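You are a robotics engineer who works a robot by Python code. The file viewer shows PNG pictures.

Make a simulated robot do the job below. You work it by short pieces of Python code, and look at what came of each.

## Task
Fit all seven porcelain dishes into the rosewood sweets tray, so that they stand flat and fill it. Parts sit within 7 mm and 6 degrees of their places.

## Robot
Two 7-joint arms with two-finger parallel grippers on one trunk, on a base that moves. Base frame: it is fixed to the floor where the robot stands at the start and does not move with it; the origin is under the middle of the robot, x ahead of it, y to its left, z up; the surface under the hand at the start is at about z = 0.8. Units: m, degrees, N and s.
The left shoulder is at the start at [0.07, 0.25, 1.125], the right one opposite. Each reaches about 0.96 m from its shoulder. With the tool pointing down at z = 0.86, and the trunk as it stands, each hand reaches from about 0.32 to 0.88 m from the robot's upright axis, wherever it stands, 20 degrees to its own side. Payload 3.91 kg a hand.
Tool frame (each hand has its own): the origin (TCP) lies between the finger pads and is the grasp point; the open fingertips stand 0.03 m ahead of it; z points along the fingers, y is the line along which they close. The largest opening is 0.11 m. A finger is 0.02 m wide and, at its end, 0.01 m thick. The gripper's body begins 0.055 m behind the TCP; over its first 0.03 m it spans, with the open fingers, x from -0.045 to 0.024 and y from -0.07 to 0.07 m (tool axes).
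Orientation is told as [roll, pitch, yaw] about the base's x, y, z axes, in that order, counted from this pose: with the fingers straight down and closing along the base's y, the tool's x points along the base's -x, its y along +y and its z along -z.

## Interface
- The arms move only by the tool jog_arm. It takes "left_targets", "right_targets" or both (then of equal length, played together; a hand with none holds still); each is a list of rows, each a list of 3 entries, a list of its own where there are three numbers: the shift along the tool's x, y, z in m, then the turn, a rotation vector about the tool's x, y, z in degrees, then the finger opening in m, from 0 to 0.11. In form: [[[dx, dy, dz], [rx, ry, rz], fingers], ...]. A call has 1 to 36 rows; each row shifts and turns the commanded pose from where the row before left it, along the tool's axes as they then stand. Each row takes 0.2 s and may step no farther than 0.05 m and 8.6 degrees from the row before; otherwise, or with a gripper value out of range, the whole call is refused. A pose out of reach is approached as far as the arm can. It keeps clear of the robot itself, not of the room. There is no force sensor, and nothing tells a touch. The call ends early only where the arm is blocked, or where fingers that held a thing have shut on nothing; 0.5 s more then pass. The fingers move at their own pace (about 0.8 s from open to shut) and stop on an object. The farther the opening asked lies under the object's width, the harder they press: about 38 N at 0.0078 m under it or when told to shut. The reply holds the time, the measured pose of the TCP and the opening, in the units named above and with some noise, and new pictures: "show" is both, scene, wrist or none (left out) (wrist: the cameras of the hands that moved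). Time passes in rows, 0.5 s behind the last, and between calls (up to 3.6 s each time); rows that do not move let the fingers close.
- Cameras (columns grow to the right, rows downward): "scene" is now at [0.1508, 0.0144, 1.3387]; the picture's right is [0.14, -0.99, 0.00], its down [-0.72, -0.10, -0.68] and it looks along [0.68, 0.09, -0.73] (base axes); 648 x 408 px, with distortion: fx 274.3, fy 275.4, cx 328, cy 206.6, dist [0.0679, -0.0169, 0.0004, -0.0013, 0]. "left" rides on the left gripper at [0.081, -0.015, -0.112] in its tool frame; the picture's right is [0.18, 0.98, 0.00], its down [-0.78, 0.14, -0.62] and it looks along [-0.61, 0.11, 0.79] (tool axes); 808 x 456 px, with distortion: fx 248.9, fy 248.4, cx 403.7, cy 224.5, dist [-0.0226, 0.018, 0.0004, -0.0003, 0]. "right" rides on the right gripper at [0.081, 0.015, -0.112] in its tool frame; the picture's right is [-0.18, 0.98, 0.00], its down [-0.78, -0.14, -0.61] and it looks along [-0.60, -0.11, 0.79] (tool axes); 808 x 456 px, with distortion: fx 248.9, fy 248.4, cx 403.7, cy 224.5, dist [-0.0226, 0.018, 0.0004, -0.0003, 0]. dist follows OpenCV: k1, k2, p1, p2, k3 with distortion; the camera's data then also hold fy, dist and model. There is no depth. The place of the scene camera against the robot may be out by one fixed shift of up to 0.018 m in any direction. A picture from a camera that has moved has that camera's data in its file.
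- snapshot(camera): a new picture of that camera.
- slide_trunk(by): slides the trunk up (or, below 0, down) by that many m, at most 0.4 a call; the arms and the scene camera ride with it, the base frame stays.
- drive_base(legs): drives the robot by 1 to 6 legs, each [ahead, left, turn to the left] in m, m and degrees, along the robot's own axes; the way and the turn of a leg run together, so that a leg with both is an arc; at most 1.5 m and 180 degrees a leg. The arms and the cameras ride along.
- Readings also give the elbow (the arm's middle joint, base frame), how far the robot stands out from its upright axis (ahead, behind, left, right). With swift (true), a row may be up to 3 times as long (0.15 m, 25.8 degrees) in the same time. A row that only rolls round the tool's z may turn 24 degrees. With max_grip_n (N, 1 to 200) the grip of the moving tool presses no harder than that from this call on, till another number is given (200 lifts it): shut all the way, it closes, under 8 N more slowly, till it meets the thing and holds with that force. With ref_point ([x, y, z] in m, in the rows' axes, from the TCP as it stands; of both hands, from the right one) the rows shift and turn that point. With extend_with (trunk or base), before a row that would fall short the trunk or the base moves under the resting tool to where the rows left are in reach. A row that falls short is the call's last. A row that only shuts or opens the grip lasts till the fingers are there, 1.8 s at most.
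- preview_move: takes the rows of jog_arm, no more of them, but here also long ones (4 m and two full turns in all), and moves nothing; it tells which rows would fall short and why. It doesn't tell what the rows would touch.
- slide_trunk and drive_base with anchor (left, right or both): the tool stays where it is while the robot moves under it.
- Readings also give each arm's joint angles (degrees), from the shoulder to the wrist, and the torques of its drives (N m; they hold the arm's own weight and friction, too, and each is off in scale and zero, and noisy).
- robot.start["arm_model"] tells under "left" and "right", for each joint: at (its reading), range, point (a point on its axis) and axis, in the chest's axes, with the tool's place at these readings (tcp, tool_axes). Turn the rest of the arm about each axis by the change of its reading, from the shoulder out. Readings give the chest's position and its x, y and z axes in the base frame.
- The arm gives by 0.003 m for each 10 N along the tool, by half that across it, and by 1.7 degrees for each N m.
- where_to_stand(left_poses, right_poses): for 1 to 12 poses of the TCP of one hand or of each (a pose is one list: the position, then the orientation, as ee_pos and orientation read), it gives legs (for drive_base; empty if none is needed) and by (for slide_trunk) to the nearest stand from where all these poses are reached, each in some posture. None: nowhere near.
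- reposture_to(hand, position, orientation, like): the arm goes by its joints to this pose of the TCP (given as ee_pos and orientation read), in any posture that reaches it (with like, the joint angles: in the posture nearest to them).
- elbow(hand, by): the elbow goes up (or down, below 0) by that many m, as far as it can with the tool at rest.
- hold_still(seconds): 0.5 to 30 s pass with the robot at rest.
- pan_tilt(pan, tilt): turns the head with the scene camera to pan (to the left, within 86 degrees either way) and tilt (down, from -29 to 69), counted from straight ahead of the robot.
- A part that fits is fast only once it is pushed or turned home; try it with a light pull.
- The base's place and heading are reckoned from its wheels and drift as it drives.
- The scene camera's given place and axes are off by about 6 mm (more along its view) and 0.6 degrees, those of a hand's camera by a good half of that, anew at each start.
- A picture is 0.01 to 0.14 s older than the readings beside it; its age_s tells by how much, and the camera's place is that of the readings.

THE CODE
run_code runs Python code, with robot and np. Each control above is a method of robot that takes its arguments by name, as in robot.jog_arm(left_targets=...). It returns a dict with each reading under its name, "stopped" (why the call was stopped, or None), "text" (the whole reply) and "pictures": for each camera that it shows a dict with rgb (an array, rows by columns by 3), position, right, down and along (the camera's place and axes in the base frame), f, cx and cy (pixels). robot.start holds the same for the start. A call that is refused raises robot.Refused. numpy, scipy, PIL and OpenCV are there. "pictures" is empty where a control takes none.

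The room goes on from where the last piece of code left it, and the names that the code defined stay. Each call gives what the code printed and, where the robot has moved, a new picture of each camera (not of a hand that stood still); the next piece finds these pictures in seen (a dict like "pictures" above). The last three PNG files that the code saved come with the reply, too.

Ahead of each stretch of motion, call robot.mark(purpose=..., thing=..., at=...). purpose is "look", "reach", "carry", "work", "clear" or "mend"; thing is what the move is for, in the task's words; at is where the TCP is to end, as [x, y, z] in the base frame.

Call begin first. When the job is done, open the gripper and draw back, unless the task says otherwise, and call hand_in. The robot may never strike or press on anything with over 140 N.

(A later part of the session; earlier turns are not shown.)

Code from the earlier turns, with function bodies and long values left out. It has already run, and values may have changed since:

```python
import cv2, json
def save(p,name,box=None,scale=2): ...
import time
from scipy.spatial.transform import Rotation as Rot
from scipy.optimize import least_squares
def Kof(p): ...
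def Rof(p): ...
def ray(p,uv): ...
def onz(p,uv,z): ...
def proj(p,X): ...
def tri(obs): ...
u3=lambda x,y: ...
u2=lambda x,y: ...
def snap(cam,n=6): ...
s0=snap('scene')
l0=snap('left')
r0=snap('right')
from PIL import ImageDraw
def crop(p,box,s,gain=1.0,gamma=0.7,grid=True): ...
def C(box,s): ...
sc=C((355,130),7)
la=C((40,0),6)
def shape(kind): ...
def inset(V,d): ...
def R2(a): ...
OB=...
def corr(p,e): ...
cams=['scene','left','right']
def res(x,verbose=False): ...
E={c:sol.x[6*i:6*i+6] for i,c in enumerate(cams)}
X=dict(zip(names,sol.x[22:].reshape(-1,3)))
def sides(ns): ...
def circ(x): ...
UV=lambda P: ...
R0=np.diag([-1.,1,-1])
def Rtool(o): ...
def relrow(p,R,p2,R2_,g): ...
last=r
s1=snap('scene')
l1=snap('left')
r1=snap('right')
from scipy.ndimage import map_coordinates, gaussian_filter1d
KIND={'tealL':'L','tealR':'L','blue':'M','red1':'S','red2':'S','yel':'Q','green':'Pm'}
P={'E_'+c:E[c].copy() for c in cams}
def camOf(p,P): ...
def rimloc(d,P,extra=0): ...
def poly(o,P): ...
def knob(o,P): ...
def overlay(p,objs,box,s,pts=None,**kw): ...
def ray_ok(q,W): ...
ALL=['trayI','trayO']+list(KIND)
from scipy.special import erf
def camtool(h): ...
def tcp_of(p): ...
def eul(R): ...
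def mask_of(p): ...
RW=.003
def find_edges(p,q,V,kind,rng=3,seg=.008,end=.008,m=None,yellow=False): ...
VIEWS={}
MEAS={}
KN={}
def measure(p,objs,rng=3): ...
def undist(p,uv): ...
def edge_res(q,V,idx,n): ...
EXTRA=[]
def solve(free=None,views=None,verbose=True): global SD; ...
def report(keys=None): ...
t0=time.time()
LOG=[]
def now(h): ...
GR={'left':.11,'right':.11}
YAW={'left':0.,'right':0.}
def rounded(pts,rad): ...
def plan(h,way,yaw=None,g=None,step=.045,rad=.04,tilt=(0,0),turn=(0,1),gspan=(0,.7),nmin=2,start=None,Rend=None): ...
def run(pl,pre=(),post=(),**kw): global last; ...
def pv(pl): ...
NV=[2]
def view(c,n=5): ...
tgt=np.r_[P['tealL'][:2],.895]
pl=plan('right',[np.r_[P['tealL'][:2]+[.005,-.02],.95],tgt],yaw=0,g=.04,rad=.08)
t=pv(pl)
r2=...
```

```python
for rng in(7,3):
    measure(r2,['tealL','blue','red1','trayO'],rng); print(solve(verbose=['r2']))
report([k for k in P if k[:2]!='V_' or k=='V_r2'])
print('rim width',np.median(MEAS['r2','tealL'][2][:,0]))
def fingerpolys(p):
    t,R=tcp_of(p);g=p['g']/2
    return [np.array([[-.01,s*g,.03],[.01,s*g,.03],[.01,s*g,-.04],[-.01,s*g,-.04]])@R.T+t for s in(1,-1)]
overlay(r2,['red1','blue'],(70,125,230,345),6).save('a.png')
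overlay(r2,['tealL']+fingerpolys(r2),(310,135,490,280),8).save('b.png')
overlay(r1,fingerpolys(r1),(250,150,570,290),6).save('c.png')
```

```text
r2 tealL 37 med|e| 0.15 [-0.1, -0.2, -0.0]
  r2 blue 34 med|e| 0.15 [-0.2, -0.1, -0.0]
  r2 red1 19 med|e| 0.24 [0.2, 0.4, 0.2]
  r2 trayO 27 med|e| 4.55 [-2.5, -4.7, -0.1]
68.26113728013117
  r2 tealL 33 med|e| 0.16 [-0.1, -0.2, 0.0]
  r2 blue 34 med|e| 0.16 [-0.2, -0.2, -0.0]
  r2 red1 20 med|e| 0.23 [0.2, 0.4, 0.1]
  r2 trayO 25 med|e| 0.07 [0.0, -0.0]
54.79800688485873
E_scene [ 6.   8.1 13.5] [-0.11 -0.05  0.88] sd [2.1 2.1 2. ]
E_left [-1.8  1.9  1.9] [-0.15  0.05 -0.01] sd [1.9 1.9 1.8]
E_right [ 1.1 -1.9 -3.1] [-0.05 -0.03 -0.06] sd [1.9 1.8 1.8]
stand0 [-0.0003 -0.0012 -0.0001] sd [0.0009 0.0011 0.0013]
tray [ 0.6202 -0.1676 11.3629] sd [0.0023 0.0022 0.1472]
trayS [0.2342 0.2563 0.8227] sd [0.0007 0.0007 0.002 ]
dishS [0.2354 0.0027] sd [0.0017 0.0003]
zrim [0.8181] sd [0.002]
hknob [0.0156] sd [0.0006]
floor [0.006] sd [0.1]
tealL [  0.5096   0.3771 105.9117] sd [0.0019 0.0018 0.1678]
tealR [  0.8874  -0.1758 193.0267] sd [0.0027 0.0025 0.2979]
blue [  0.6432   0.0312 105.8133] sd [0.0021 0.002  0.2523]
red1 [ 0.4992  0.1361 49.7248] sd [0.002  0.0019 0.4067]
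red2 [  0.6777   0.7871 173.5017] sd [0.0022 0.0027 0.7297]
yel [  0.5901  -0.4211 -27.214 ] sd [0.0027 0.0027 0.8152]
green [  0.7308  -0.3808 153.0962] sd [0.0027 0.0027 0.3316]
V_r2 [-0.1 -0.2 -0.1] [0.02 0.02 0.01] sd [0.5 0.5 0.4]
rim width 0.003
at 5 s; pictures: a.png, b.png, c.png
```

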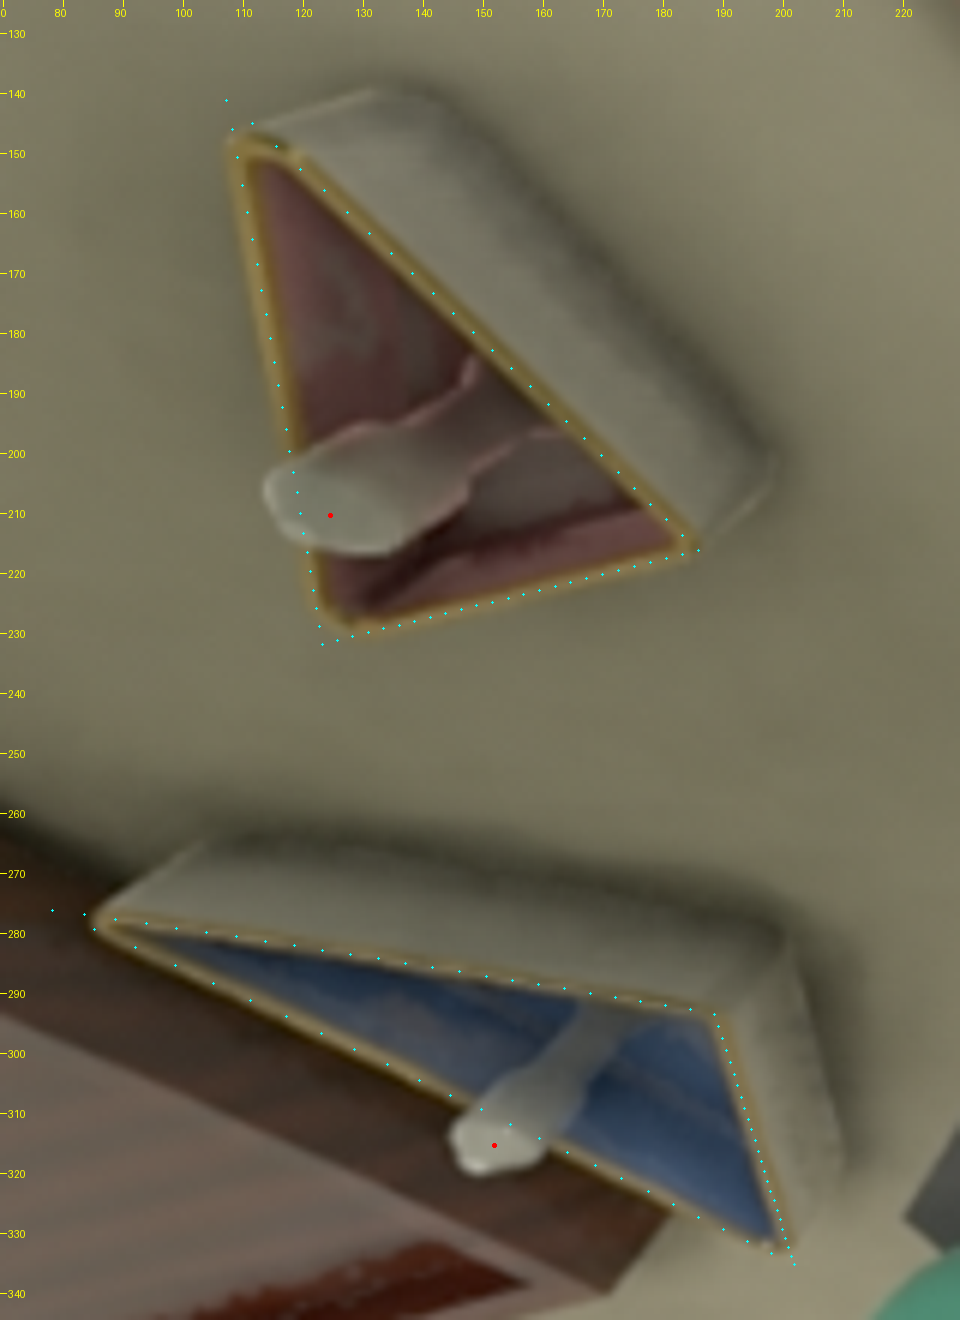

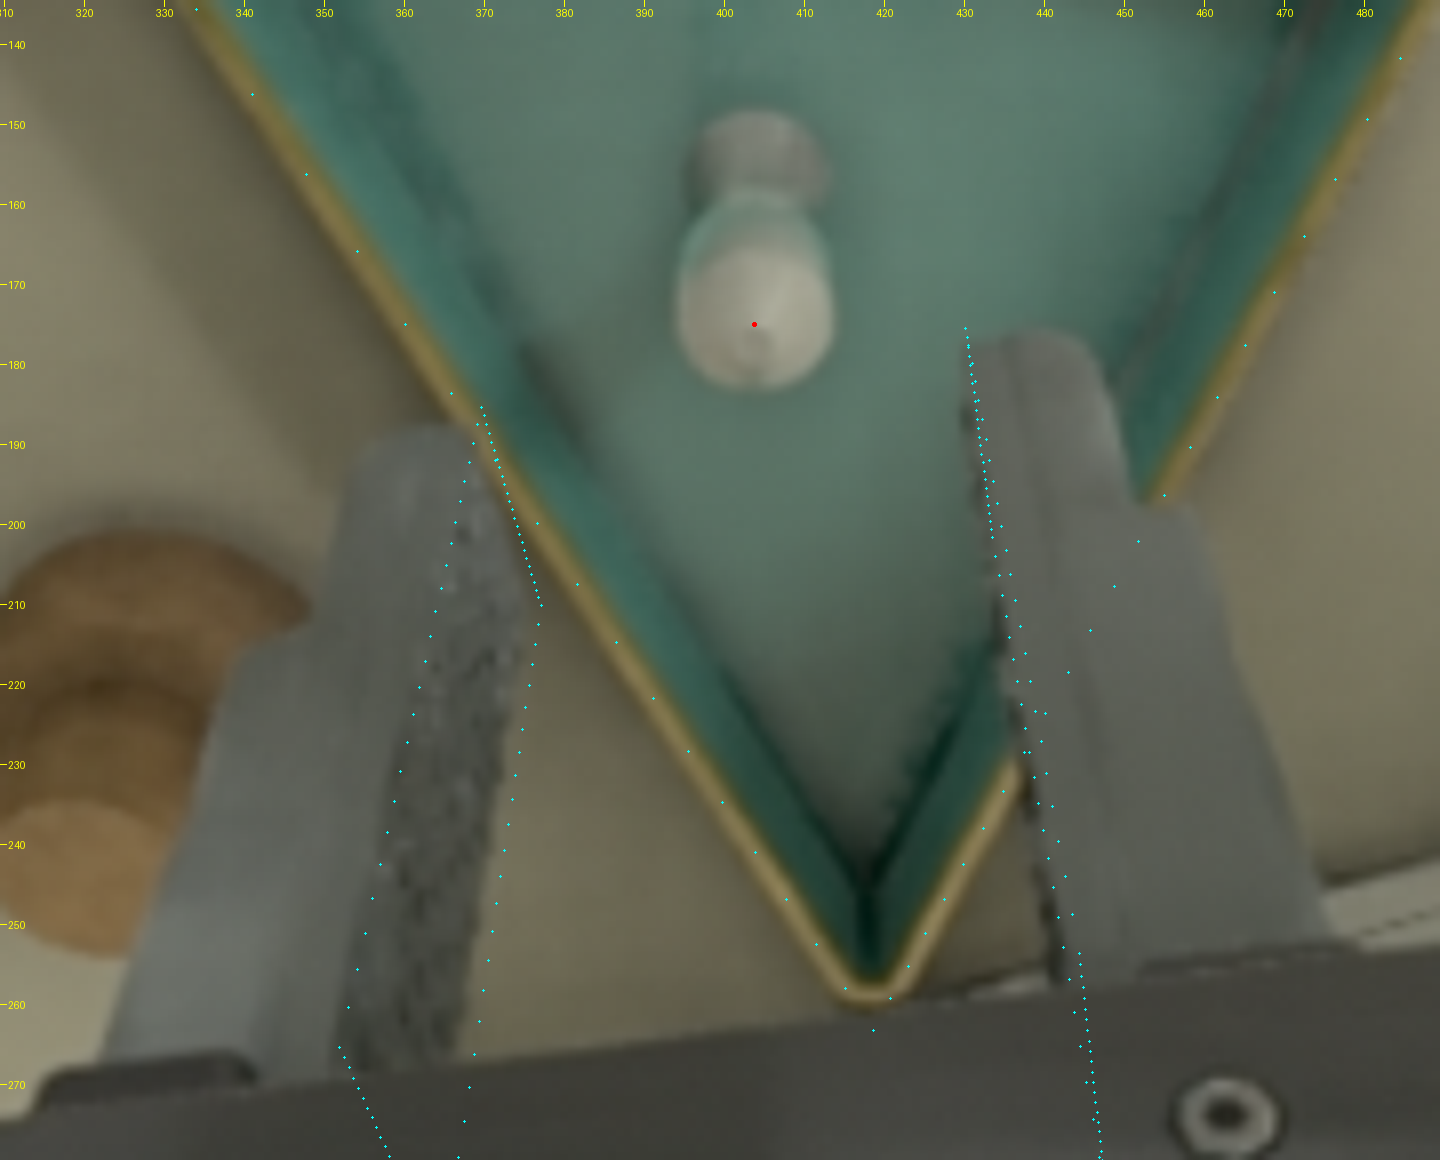

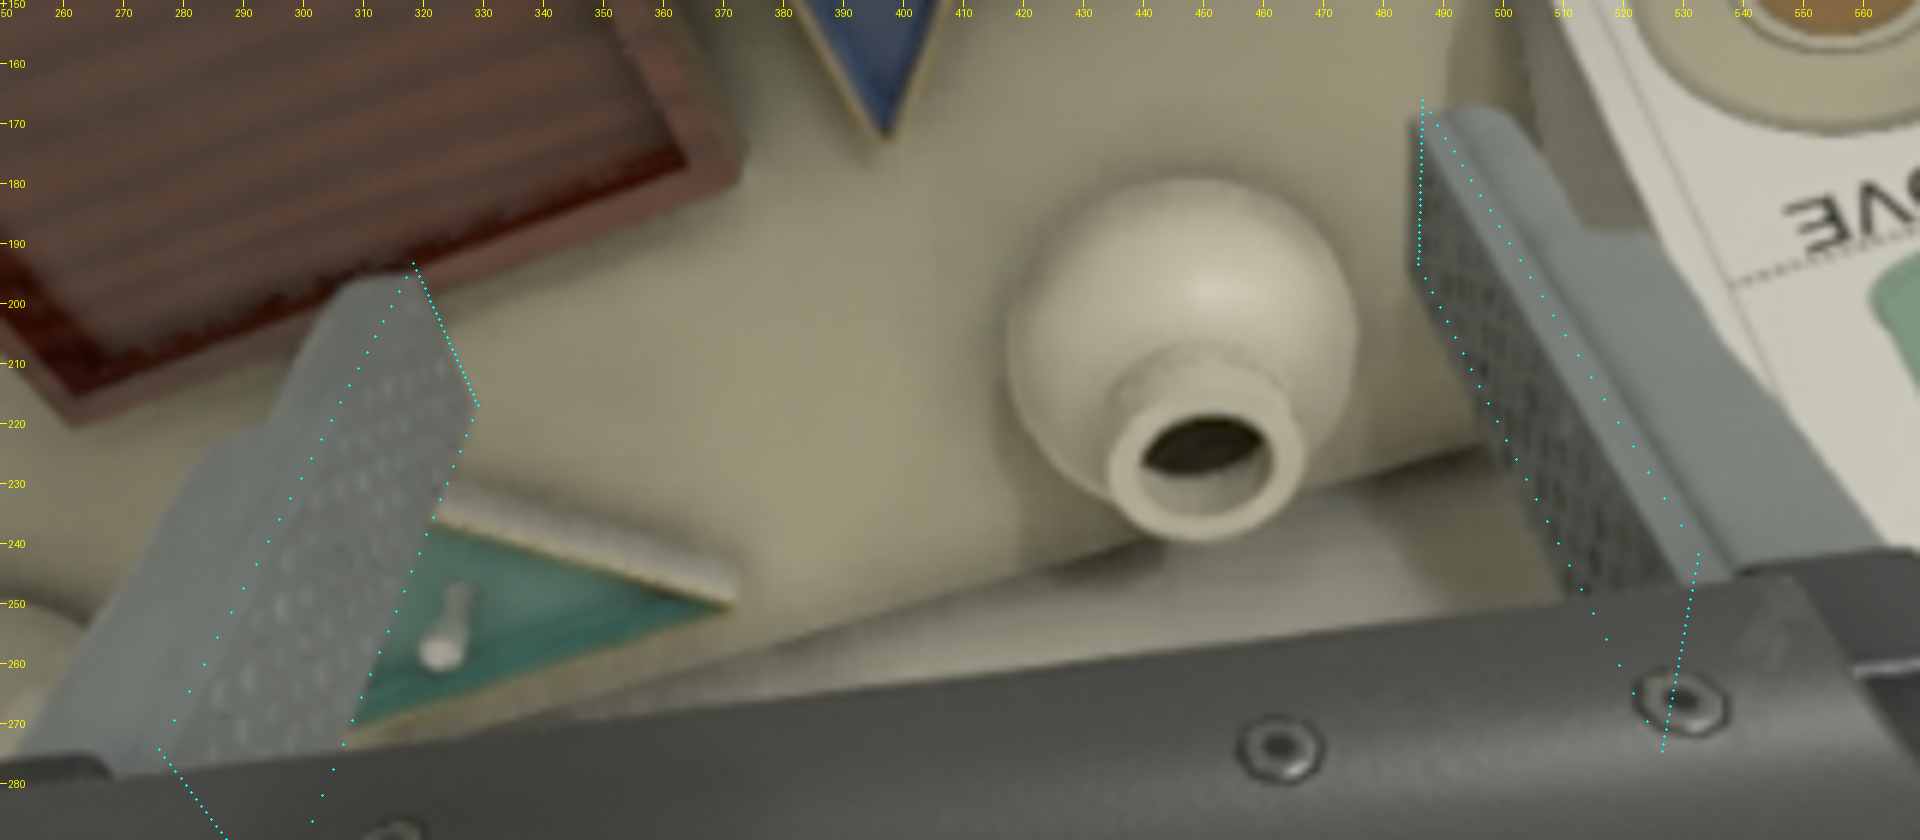

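```python
cc=C((250,150),6); cb=C((310,135),8)
FP={'right':[((.01,.055),cc(1410,118)),((-.01,.055),cc(1408,277)),((.01,-.055),cc(410,272)),((-.01,-.055),cc(478,408)),((.01,.02),cb(958,343)),((.01,-.02),cb(478,422)),((-.01,-.02),cb(535,612))]}
FL={'right':[((.01,.055),cc(1676,583)),((-.01,.055),cc(1566,597)),((-.01,-.055),cc(337,751)),((.01,-.055),cc(155,770))]}
def toolcam(h,Q):
    t,Rc=camtool(h); p=dict(r1 if h=='right' else l1); p['position']=t; p['right'],p['down'],p['along']=Rc.T
    return corr(p,Q['E_'+h])
P['fing']=np.zeros(3)
def fing_res(Q):
    r=[Q['fing']/[.0005,.0003,.001]]
    for h in FP:
        q=toolcam(h,Q); f=Q['fing']; pt=lambda x,y,z:[x+np.sign(x)*f[0],y+np.sign(y)*f[1],z]
        r.append(((proj(q,[pt(x,y,.03+f[2]) for (x,y),uv in FP[h]])-[uv for _,uv in FP[h]])/.8).ravel())
        for (x,y),uv in FL[h]:
            a,b=proj(q,[pt(x,y,-.03),pt(x,y,-.04)]); d=(b-a)/np.linalg.norm(b-a); r.append([(d[0]*(uv-a)[1]-d[1]*(uv-a)[0])/.8])
    return np.concatenate(r)
EXTRA.append(fing_res)
RW=.0025
print(solve(verbose=['r2'])); print(fing_res(P).round(1))
report([k for k in P if k[:2]!='V_' or k=='V_r2'])
q=camOf(r2,P)
ed=find_edges(r2,q,poly('tealL',P),'rim'); print([(e[0],round(e[2]*1e3,1),round(e[3]/1e3,1)) for e in ed])
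def outl(o,ex,dz):
    V=rimloc(o,P,-ex)@R2(P[o][2]).T+P[o][:2]; return np.c_[V,np.full(len(V),poly(o,P)[0,2]+dz)]
for p,uv,i in((s0,sc(210,983),3),(s0,sc(1048,932),0),(l0,la(732,738),2)):
    c=poly('trayO',P)[i]; print('table z',least_squares(lambda z:proj(camOf(p,P),np.r_[c[:2],z])-uv,[.8]).x)
def circ3(c,r_,n=8): return np.array([c+[r_*np.cos(a),r_*np.sin(a),0] for a in np.linspace(0,2*np.pi,n,endpoint=False)])
overlay(r2,[outl(o,.00125,dz) for o in('red1','blue') for dz in(0,-.02)]+[circ3(knob('red1',P)+[0,0,dz],.007) for dz in(-.001,-.01)],(70,125,230,345),6).save('a.png')
overlay(r2,[outl('tealL',.00125,dz) for dz in(0,-.02)],(260,30,500,150),7).save('b.png')
```

```text
r2 tealL 33 med|e| 0.16 [-0.1, -0.2, -0.0]
  r2 blue 34 med|e| 0.15 [-0.2, -0.1, -0.0]
  r2 red1 20 med|e| 0.23 [0.2, 0.4, 0.2]
  r2 trayO 25 med|e| 0.06 [0.0, -0.0]
58.44914204179702
[-0.6 -0.5  0.1  0.  -0.5 -0.2 -0.8  0.7  0.6 -0.5  0.7 -0.5  0.2 -0.7 -0.1 -0.6  0.   1.  -0.4  0.5  0.3]
E_scene [ 5.1  8.7 12.5] [-0.11 -0.08  0.84] sd [1.2 1.4 1.3]
E_left [-0.7  1.   0.9] [-0.12  0.08 -0.05] sd [1.1 1.3 1.4]
E_right [ 1.8 -3.  -4.3] [-0.06 -0.   -0.14] sd [0.3 0.6 1. ]
stand0 [-0.0001 -0.0012 -0.0001] sd [0.0009 0.0011 0.0013]
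tray [ 0.6192 -0.1664 11.4247] sd [0.0012 0.001  0.1369]
trayS [0.2341 0.2562 0.8232] sd [0.0007 0.0007 0.0014]
dishS [0.2353 0.0027] sd [0.0017 0.0003]
zrim [0.8184] sd [0.0013]
hknob [0.0156] sd [0.0006]
floor [0.006] sd [0.1]
tealL [  0.508    0.378  105.9616] sd [0.0007 0.0006 0.1597]
tealR [  0.8863  -0.1744 193.0864] sd [0.0017 0.0014 0.2937]
blue [  0.6419   0.0324 105.8796] sd [0.001  0.0007 0.2463]
red1 [ 0.4979  0.1371 49.7828] sd [0.0008 0.0006 0.4006]
red2 [  0.6758   0.7879 173.5385] sd [0.0016 0.002  0.7273]
yel [  0.5893  -0.42   -27.1489] sd [0.0016 0.0017 0.8139]
green [  0.73    -0.3795 153.158 ] sd [0.0017 0.0017 0.327 ]
V_r2 [-0.2 -0.3 -0.1] [0.03 0.01 0.02] sd [0.5 0.5 0.4]
fing [-0.0003 -0.0002  0.0001] sd [0.0002 0.0002 0.0009]
[(0, np.float64(2.8), np.float64(1.5)), (0, np.float64(2.8), np.float64(1.5)), (0, np.float64(2.5), np.float64(1.5)), (0, np.float64(2.5), np.float64(1.5)), (0, np.float64(2.5), np.float64(1.5)), (0, np.float64(2.5), np.float64(1.6)), (0, np.float64(2.5), np.float64(1.6)), (0, np.float64(2.5), np.float64(1.6)), (0, np.float64(2.5), np.float64(1.6)), (0, np.float64(2.5), np.float64(1.6)), (0, np.float64(2.8), np.float64(1.7)), (0, np.float64(2.8), np.float64(1.7)), (0, np.float64(2.8), np.float64(1.7)), (0, np.float64(3.0), np.float64(1.7)), (0, np.float64(3.0), np.float64(1.7)), (0, np.float64(3.0), np.float64(1.8)), (1, np.float64(2.5), np.float64(1.4)), (1, np.float64(2.5), np.float64(1.4)), (1, np.float64(2.5), np.float64(1.4)), (1, np.float64(2.5), np.float64(1.3)), (1, np.float64(2.5), np.float64(1.3)), (1, np.float64(2.5), np.float64(1.3)), (1, np.float64(2.5), np.float64(1.2)), (1, np.float64(2.5), np.float64(1.2)), (1, np.float64(2.5), np.float64(1.2)), (1, np.float64(2.5), np.float64(1.1)), (1, np.float64(2.5), np.float64(1.1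)), (1, np.float64(2.5), np.float64(1.1)), (1, np.float64(2.5), np.float64(1.0)), (1, np.float64(2.5), np.float64(1.0)), (1, np.float64(2.5), np.float64(1.0)), (1, np.float64(2.5), np.float64(0.9)), (1, np.float64(2.5), np.float64(0.9)), (1, np.float64(2.5), np.float64(0.9)), (1, np.float64(2.5), np.float64(0.9)), (1, np.float64(2.5), np.float64(0.9)), (2, np.float64(2.5), np.float64(0.9)), (2, np.float64(2.5), np.float64(1.1)), (2, np.float64(2.5), np.float64(1.1)), (2, np.float64(2.5), np.float64(1.1)), (2, np.float64(2.5), np.float64(1.2)), (2, np.float64(2.5), np.float64(1.2))]
table z [0.7996]
table z [0.8]
table z [0.7993]
at 5 s; pictures: a.png, b.png
```

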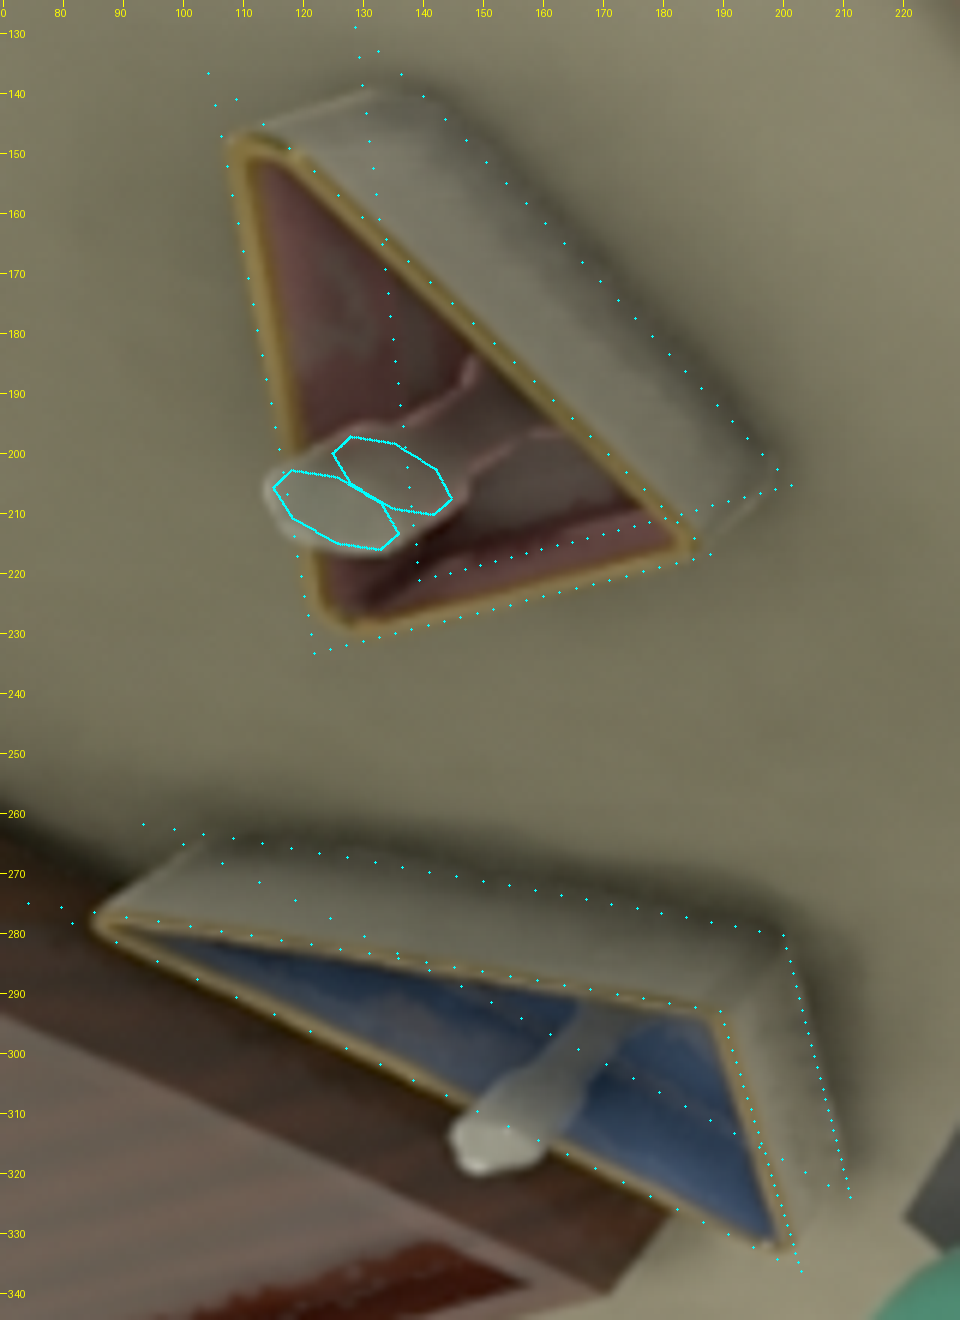

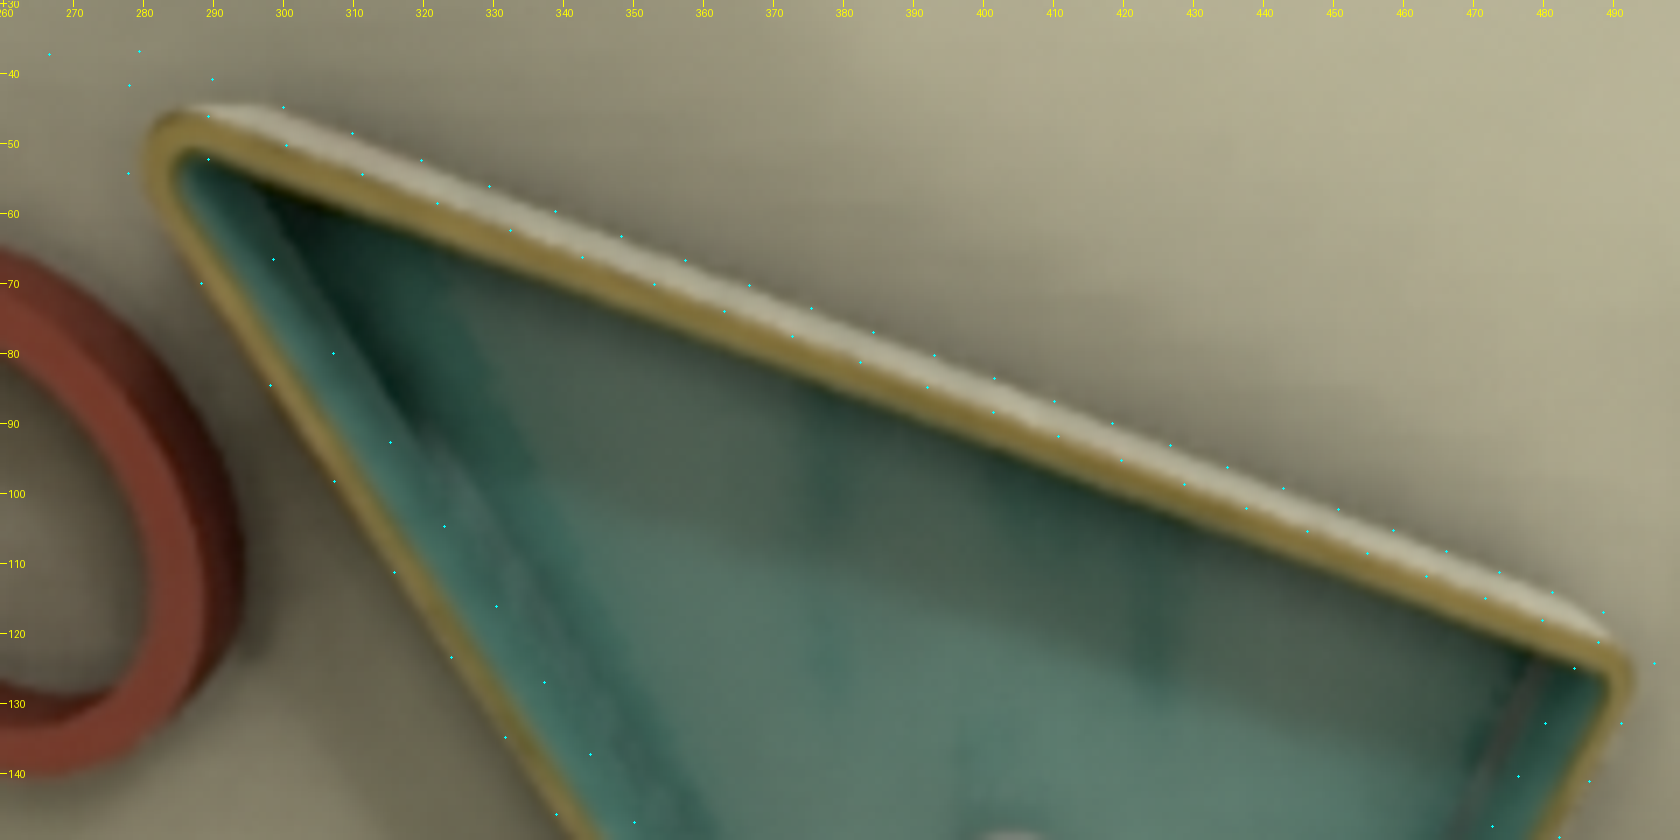

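```python
RW=.0026
EXTRA.append(lambda Q:(Q['trayS'][2]-.8235)/.002)
Z=lambda g:[[0,0,0],[0,0,0],float(g)]
def grasp(h,d,yaw,thing,dz=.0015,force=30):
    tgt=np.r_[P[d][:2],P['zrim'][0]+.03+dz]
    robot.mark(purpose='reach',thing=thing,at=[float(x) for x in tgt])
    pl=plan(h,[tgt+[0,0,.02],tgt],yaw=yaw,step=.02,rad=.01)
    return run(pl,post=[Z(GR[h]),Z(0)],max_grip_n=force)
r=grasp('right','tealL',0,'large teal dish (near)',dz=.001)
r3=view('right')
overlay(r3,['tealL'],(200,20,600,300),4).save('a.png')
```

```text
rows 6 stopped None clock 8.0
 tcp [0.5085 0.3759 0.8492] [-0.07  0.14  0.24] err mm [ 0.5 -2.1 -0.2] read [0.5072, 0.3766, 0.8495] [0.0, 0.2, 0.2] g 0.0141
 q [87.2, -12.7, -100.2, 89.9, -92.9, 80.5, -77.3] elbow [0.5648, 0.0169, 1.1036] tau [23.09, 1.05, 9.41, -0.6, 0.29, -0.22, 0.06] chest [0.1152, 0.1618, 1.1256]
at 8 s; pictures: scene, right, a.png
```

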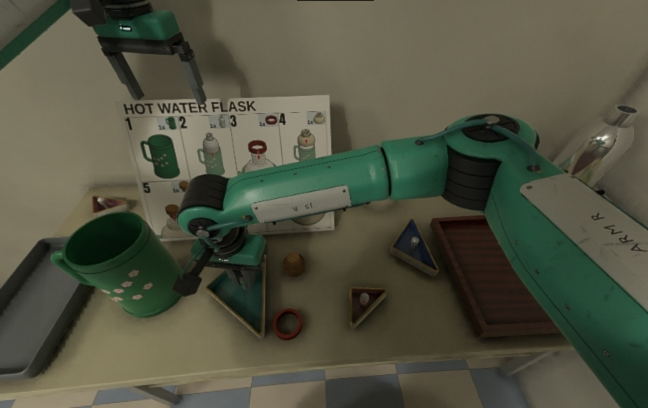

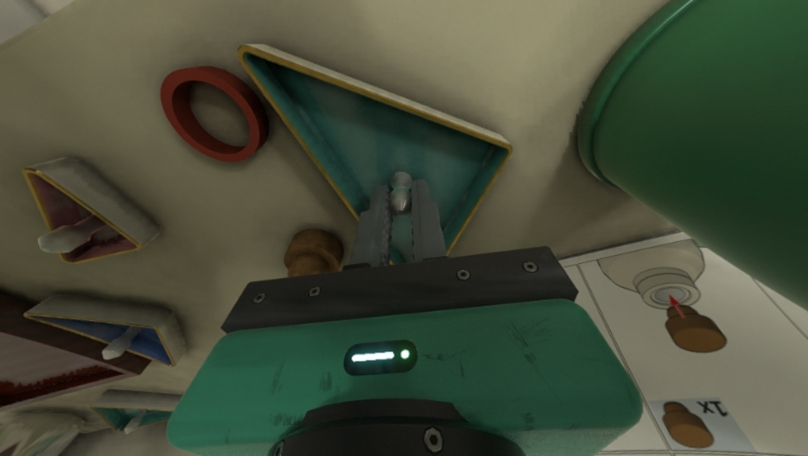

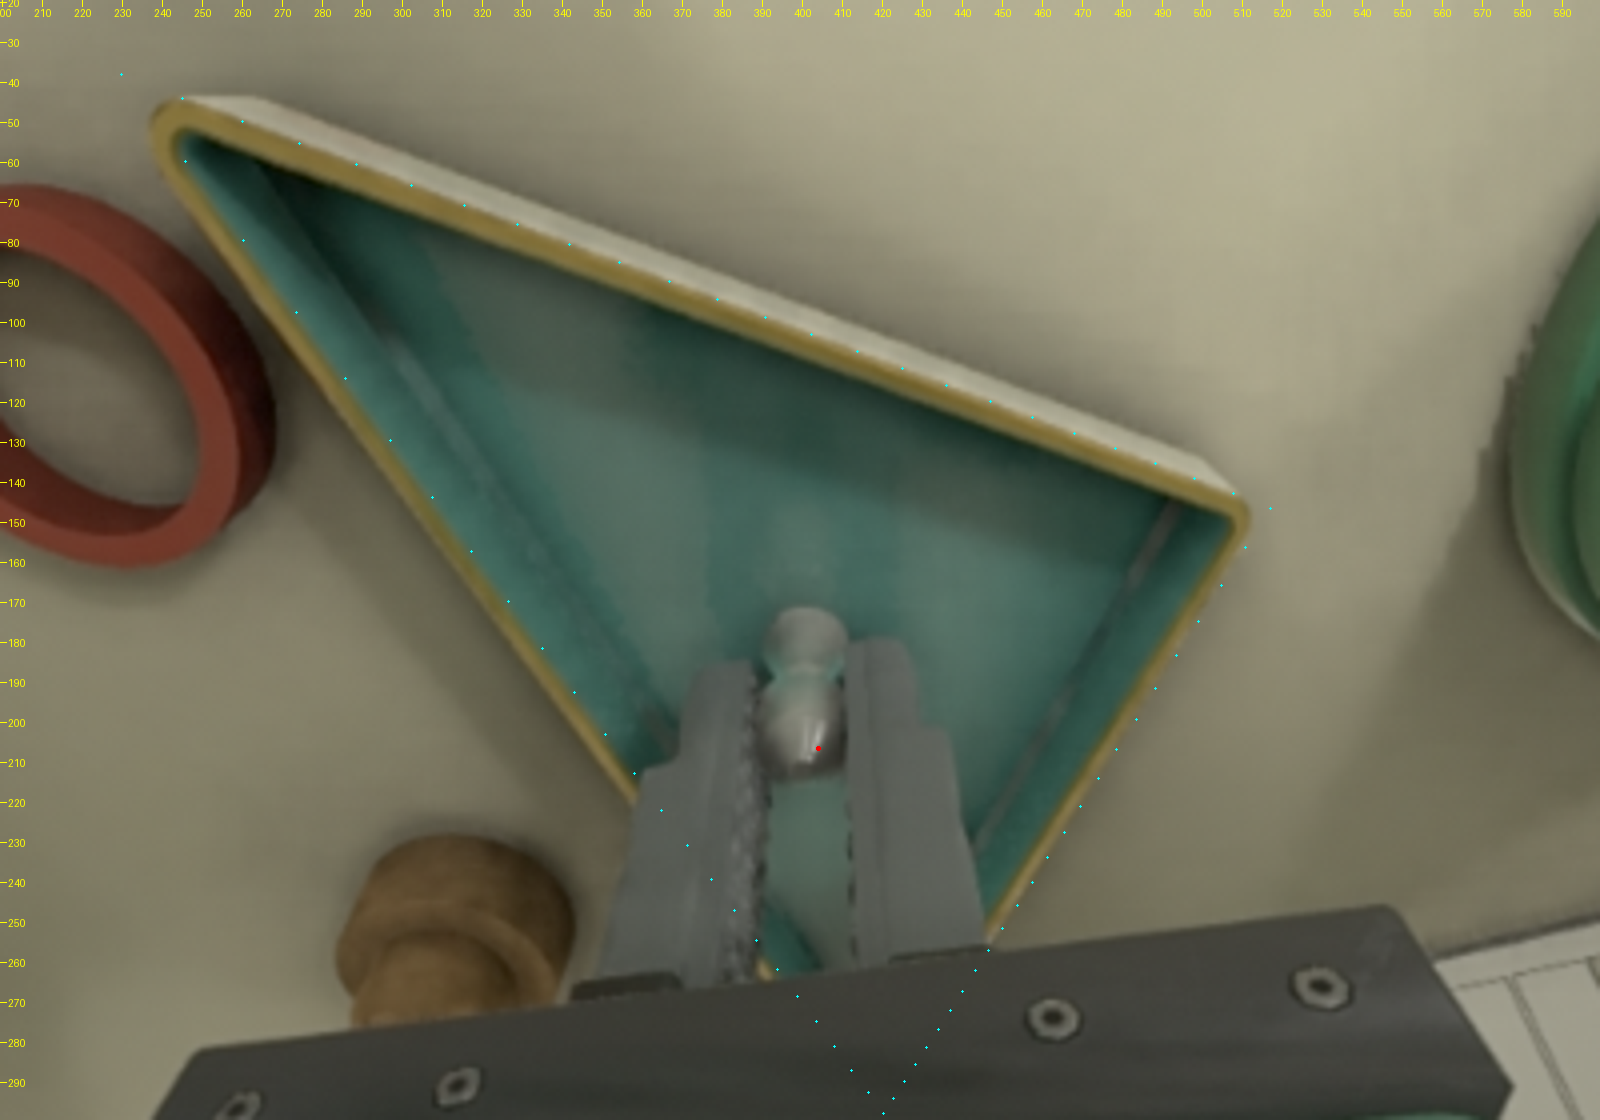

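```python
KIND['tealLg']='L'; P['tealLg']=P['tealL']+[0,-.002,0]
for rng in(5,3):
    measure(r3,['tealLg','blue','red1'],rng); print(solve(verbose=['r3']))
report([k for k in P if k[:2]!='V_' or k=='V_r3'])
print('rim w',np.median(MEAS['r3','tealLg'][2][:,0]))
# tray floor height from the foot of the far and right inner walls
for p in(s0,r0,s1,r1):
    q=camOf(p,P);V=poly('trayI',P);V[:,2]=.805
    ed=find_edges(p,q,V,'edge',2,seg=.02,end=.02)
    for j in(0,1):
        uv=np.array([e[1] for e in ed if e[0]==j])
        if len(uv)<3: continue
        f=lambda z:edge_res(q,np.c_[V[:,:2],np.full(4,z[0])],np.full(len(uv),j),undist(p,uv))
        s=least_squares(f,[.805],loss='cauchy',f_scale=.3);print(p['id'],j,len(uv),s.x,np.abs(s.fun).mean().round(2))
NOM={'tealL':((0,-1/3),90),'tealR':((1/3,0),180),'green':((-.375,-.125),90),'red1':((-1/6,0),0),'blue':((-1/3,1/3),135),'red2':((.25,.5-1/12),-90),'yel':((0,.25),0)}
def outline(d,pose,rc=.0035):
    V=rimloc(d,P,rc-RW/2); out=[]
    for i in range(len(V)):
        a=V[i]-V[i-1];b=V[(i+1)%len(V)]-V[i]
        a0=np.arctan2(-a[0],a[1]);a1=np.arctan2(-b[0],b[1]);a1=a0+(a1-a0)%(2*np.pi)
        out+=[V[i]+rc*np.array([np.cos(t),np.sin(t)]) for t in np.linspace(a0,a1,7)]
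    return np.array(out)@R2(pose[2]).T+pose[:2]
def sep(A,B):
    best=-1
    for U,V in((A,B),(B,A)):
        e=np.roll(U,-1,0)-U;n=np.c_[e[:,1],-e[:,0]];n/=np.linalg.norm(n,axis=1)[:,None]
        best=max(best,((V@n.T).min(0)-(U*n).sum(1)).max())
    return best
def gaps(d,pose,others):
    A=outline(d,pose);h=P['trayS'][0]/2
    g={'far':h-A[:,0].max(),'near':h+A[:,0].min(),'left':h-A[:,1].max(),'right':h+A[:,1].min()}
    for o,ps in others.items():
        if o!=d: g[o]=sep(A,outline(o,ps))
    return g
def showgaps(d,pose,others): print(d,(np.array(pose)*[1e3,1e3,1]).round(1),'off nominal',((np.array(pose)-NP()[d])*[1e3,1e3,1]).round(1),{k:round(float(v)*1e3,1) for k,v in gaps(d,pose,others).items() if v<.012})
NP=lambda:{d:np.r_[np.array(c)*P['trayS'][0],a] for d,(c,a) in NOM.items()}
for d in NOM: showgaps(d,NP()[d],NP())
```

```text
r3 tealLg 31 med|e| 0.07 [-0.0, -0.1, 0.0]
  r3 blue 33 med|e| 0.18 [-0.1, -0.2, -0.1]
  r3 red1 15 med|e| 0.18 [-0.2, 0.2, 0.2]
62.12669992291861
  r3 tealLg 31 med|e| 0.08 [-0.0, -0.1, -0.1]
  r3 blue 32 med|e| 0.17 [-0.1, -0.2, -0.1]
  r3 red1 15 med|e| 0.16 [-0.2, 0.2, 0.1]
61.89819960061246
E_scene [ 5.4  8.5 12.8] [-0.12 -0.11  0.82] sd [1.2 1.3 1.2]
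E_left [-1.   0.8  0.7] [-0.1   0.09 -0.06] sd [1.1 1.2 1.3]
E_right [ 1.8 -3.  -4.3] [-0.09  0.02 -0.14] sd [0.3 0.6 0.9]
stand0 [ 0.0001 -0.0011  0.0001] sd [0.0008 0.0011 0.0013]
tray [ 0.6192 -0.166  11.449 ] sd [0.0011 0.0009 0.1324]
trayS [0.2338 0.2559 0.8237] sd [0.0006 0.0006 0.0011]
dishS [0.2345 0.0027] sd [0.0015 0.0002]
zrim [0.8189] sd [0.0011]
hknob [0.0156] sd [0.0006]
floor [0.006] sd [0.1]
tealL [  0.508    0.3777 105.9628] sd [0.0007 0.0005 0.1569]
tealR [  0.886   -0.1739 193.1097] sd [0.0016 0.0013 0.2912]
blue [  0.6419   0.0325 105.9034] sd [0.0009 0.0006 0.2322]
red1 [ 0.498   0.1369 49.7686] sd [0.0007 0.0006 0.3444]
red2 [  0.6753   0.7871 173.5609] sd [0.0015 0.0019 0.7239]
yel [  0.5895  -0.4193 -27.1113] sd [0.0016 0.0014 0.8143]
green [  0.73    -0.3788 153.1918] sd [0.0016 0.0014 0.324 ]
fing [-0.0003 -0.0002  0.0001] sd [0.0002 0.0002 0.0009]
tealLg [  0.5081   0.376  105.8193] sd [0.0007 0.0005 0.181 ]
V_r3 [ 0.3 -0.2  0. ] [-0.02  0.03  0.03] sd [0.4 0.4 0.4]
rim w 0.0026
s0 0 7 [0.7996] 0.11
s0 1 6 [0.8013] 0.53
r0 0 8 [0.8] 0.12
r0 1 4 [0.8007] 0.14
s1 1 6 [0.8007] 0.22
r1 1 4 [0.8115] 0.46
tealL [  0.  -77.9  90. ] off nominal [0. 0. 0.] {'far': 7.9, 'near': 7.9, 'right': 1.3, 'tealR': 2.4, 'green': 2.5, 'red1': 2.5, 'yel': 6.3}
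tealR [ 77.9   0.  180. ] off nominal [0. 0. 0.] {'far': 1.3, 'left': 7.9, 'right': 7.9, 'tealL': 2.4, 'red1': 6.4, 'red2': 2.5, 'yel': 2.5}
green [-87.7 -29.2  90. ] off nominal [0. 0. 0.] {'near': 1.3, 'right': 8.0, 'tealL': 2.5, 'red1': 2.6, 'blue': 2.5, 'yel': 9.3}
red1 [-39.   0.   0.] off nominal [0. 0. 0.] {'tealL': 2.5, 'tealR': 6.4, 'green': 2.6, 'blue': 9.4, 'yel': 2.5}
blue [-77.9  77.9 135. ] off nominal [0. 0. 0.] {'near': 1.3, 'left': 1.3, 'green': 2.5, 'red1': 9.4, 'yel': 2.5}
red2 [ 58.5  97.4 -90. ] off nominal [0. 0. 0.] {'far': 8.1, 'left': 1.3, 'tealR': 2.5, 'yel': 2.5}
yel [ 0.  58.5  0. ] off nominal [0. 0. 0.] {'left': 3.2, 'tealL': 6.3, 'tealR': 2.5, 'green': 9.3, 'red1': 2.5, 'blue': 2.5, 'red2': 2.5}
at 8 s; pictures: none, as the robot has not moved
```

```python
P['floor']=np.array([.001])
OFF={'tealL':(1.2,-.7),'tealR':(.7,-1.2),'green':(-.7,-2),'red1':(-1,-2.2),'blue':(-.7,.7),'red2':(2,.7),'yel':(0,-.3)}
GOAL={d:NP()[d]+np.r_[np.array(OFF[d])*1e-3,0] for d in NOM}
def t2w(ps): return np.r_[R2(P['tray'][2])@np.array(ps[:2])+P['tray'][:2],ps[2]+P['tray'][2]]
def w2t(ps): return np.r_[R2(-P['tray'][2])@(np.array(ps[:2])-P['tray'][:2]),ps[2]-P['tray'][2]]
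def hold_init(p,o):
    t,R=tcp_of(p); return (R.T@(np.r_[P[o][:2],P['zrim'][0]]-t),R.T@Rot.from_euler('z',P[o][2],degrees=True).as_matrix())
def held_poly(p,d,H):
    t,R=tcp_of(p); V=np.c_[rimloc(d,P),np.zeros(len(shape(KIND[d])))]
    return (V@H[1].T+H[0])@R.T+t
def hold_fit(p,d,H0,rngs=(8,3),H1=None):
    # the dish may turn about the knob's head between the pads
    q=corr(p,P['E_'+p['cam']]); piv=np.array([0,0,.009])
    def mk(x):
        Rn=H0[1]@Rot.from_rotvec(x[3:],degrees=True).as_matrix()
        return (H0[0]+H0[1]@piv+x[:3]*1e-3-Rn@piv,Rn)
    x=np.zeros(6); H=H1 or H0
    for rng in rngs:
        ed=find_edges(p,q,held_poly(p,d,H),'rim',rng,seg=.005,yellow=d=='yel')
        idx=np.array([e[0] for e in ed]);uv=np.array([e[1] for e in ed]);n=undist(p,uv)
        def f(x):
            e=edge_res(q,held_poly(p,d,mk(x)),idx,n)/.3
            return np.r_[.5*np.sign(e)*np.sqrt(np.log1p(e*e)) if rng<4 else .5*np.sign(e)*np.sqrt(2*np.sqrt(1+e*e)-2),x/[.4,.3,.4,1.,1.,5]]
        s=least_squares(f,x+1e-3);x=s.x;H=mk(x)
    e=edge_res(q,held_poly(p,d,H),idx,n)
    print('hold change',x.round(2),'sd',np.sqrt(np.diag(np.linalg.inv(s.jac.T@s.jac))).round(2),'n',np.bincount(idx),'med',np.median(np.abs(e)).round(2))
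    return H
def hide_held(p,d,H):
    q=corr(p,P['E_'+p['cam']]);V=held_poly(p,d,H);V=V.mean(0)+(V-V.mean(0))*1.05
    p['hide']=[cv2.convexHull(proj(q,np.r_[V,V-[0,0,.019]]).astype(np.int32)).reshape(-1,2)]
def held_world(p,H):
    t,R=tcp_of(p); c=R@H[0]+t; Rd=R@H[1]
    if 'V_'+p.get('id','') in P:
        a=corr(p,P['E_'+p['cam']]);b=camOf(p,P);M=Rof(b)@Rof(a).T; c=M@(c-a['position'])+b['position']; Rd=M@Rd
    return c,Rd
def tool_for(H,ps,dz):
    w=t2w(ps); Rd=Rot.from_euler('z',w[2],degrees=True).as_matrix(); R=Rd@H[1].T
    return np.r_[w[:2],P['zrim'][0]+P['floor'][0]+dz]-R@H[0],R
PL=lambda:{k[:-1]:w2t(P[k]) for k in P if k.endswith('@')}
def status(p,d,H):
    c,Rd=held_world(p,H); e=Rot.from_matrix(Rd).as_euler('xyz',degrees=True); ps=w2t(np.r_[c[:2],e[2]]); ps[2]=GOAL[d][2]+(ps[2]-GOAL[d][2]+180)%360-180
    print('above seat mm',round((c[2]-P['zrim'][0]-P['floor'][0])*1e3,1),'normal deg',np.degrees(Rd[:2,2]).round(2),'err to goal',((ps-GOAL[d])*[1e3,1e3,1]).round(2)); showgaps(d,ps,PL()); return ps
H=hold_init(r3,'tealLg'); H0=H; print(H[0])
tp,Rp=tool_for(H,GOAL['tealL']+[0,.005,0],.033); print(tp,eul(Rp))
p0,_=now('right')
pl=plan('right',[np.r_[p0[:2],.925],np.r_[tp[:2]+[0,.03],.925],tp],Rend=Rp,rad=[.04,.06],turn=(.1,.9))
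t=pv(pl);print(t)
if t.startswith('every'):
    robot.mark(purpose='carry',thing='large teal dish (near) into the sweets tray',at=[float(x) for x in tool_for(H,GOAL['tealL'],0)[0]])
    run(pl); r4=view('right'); H=hold_fit(r4,'tealL',H0)
    overlay(r4,['trayI','trayO',held_poly(r4,'tealL',H)],(0,0,808,330),2).save('a.png')
```

```text
[0.0003 0.0001 0.0303]
[ 0.6354 -0.238   0.8832] [-0.0708  0.135  -4.1287]
every row is in reach
rows 19 stopped stopped in row 5 (right hand): the held thing left the tool; the commanded pose is now the measured one clock 9.5
 tcp [0.5239 0.306  0.9266] [ 0.2  -0.17 -0.26] err mm [-111.6  544.    43.4] read [0.5233, 0.3066, 0.9257] [0.2, 0.1, -0.3] g 0.0001
 q [93.2, -1.5, -94.1, 101.3, -88.0, 85.0, -77.2] elbow [0.5822, -0.0612, 1.1469] tau [23.76, 1.87, 8.82, -2.02, 0.18, -0.04, 0.04] chest [0.1152, 0.1622, 1.1256]
clock: 9.5
left_ee_pos: [0.7202, 0.53, 1.1117]
left_orientation: [-0.2, 0.0, -0.1]
left_grip_width: 0.1103
left_joint angles: [92.8, 52.7, -67.0, 89.3, 91.6, -115.1, 37.4]
left_joint torques: [23.14, -3.35, 12.27, -1.62, 0.09, -0.14, -0.07]
left_elbow: [0.4395, 0.7146, 1.149]
right_ee_pos: [0.5233, 0.3066, 0.9257]
right_orientation: [0.2, 0.1, -0.3]
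right_grip_width: 0.0001
right_joint angles: [93.2, -1.5, -94.1, 101.3, -88.0, 85.0, -77.2]
right_joint torques: [23.76, 1.87, 8.82, -2.02, 0.18, -0.04, 0.04]
right_elbow: [0.5822, -0.0612, 1.1469]
right joints allow a turn about the tool's z of: [250.0, -90.0]
trunk travel left (down, up): [-0.562, 0.378]
robot x, y, heading: [0.1098, 0.1636, -0.0]
stands out: [0.667, 0.29, 0.641, 0.308]
chest position: [0.1152, 0.1622, 1.1256]
chest axes: [[1.0, -0.0021, -0.0039], [0.0021, 1.0, -0.0025], [0.0039, 0.0025, 1.0]]
head pan, tilt: [8.0, 46.7]
stopped in row 5 (right hand): the held thing left the tool; the commanded pose is now the measured one
hold change [ 0.   -0.02  0.01  0.1   0.09  1.03] sd [0.39 0.3  0.4  0.99 1.   0.52] n [3 0 1] med 0.96
at 10 s; pictures: scene, right, a.png
```

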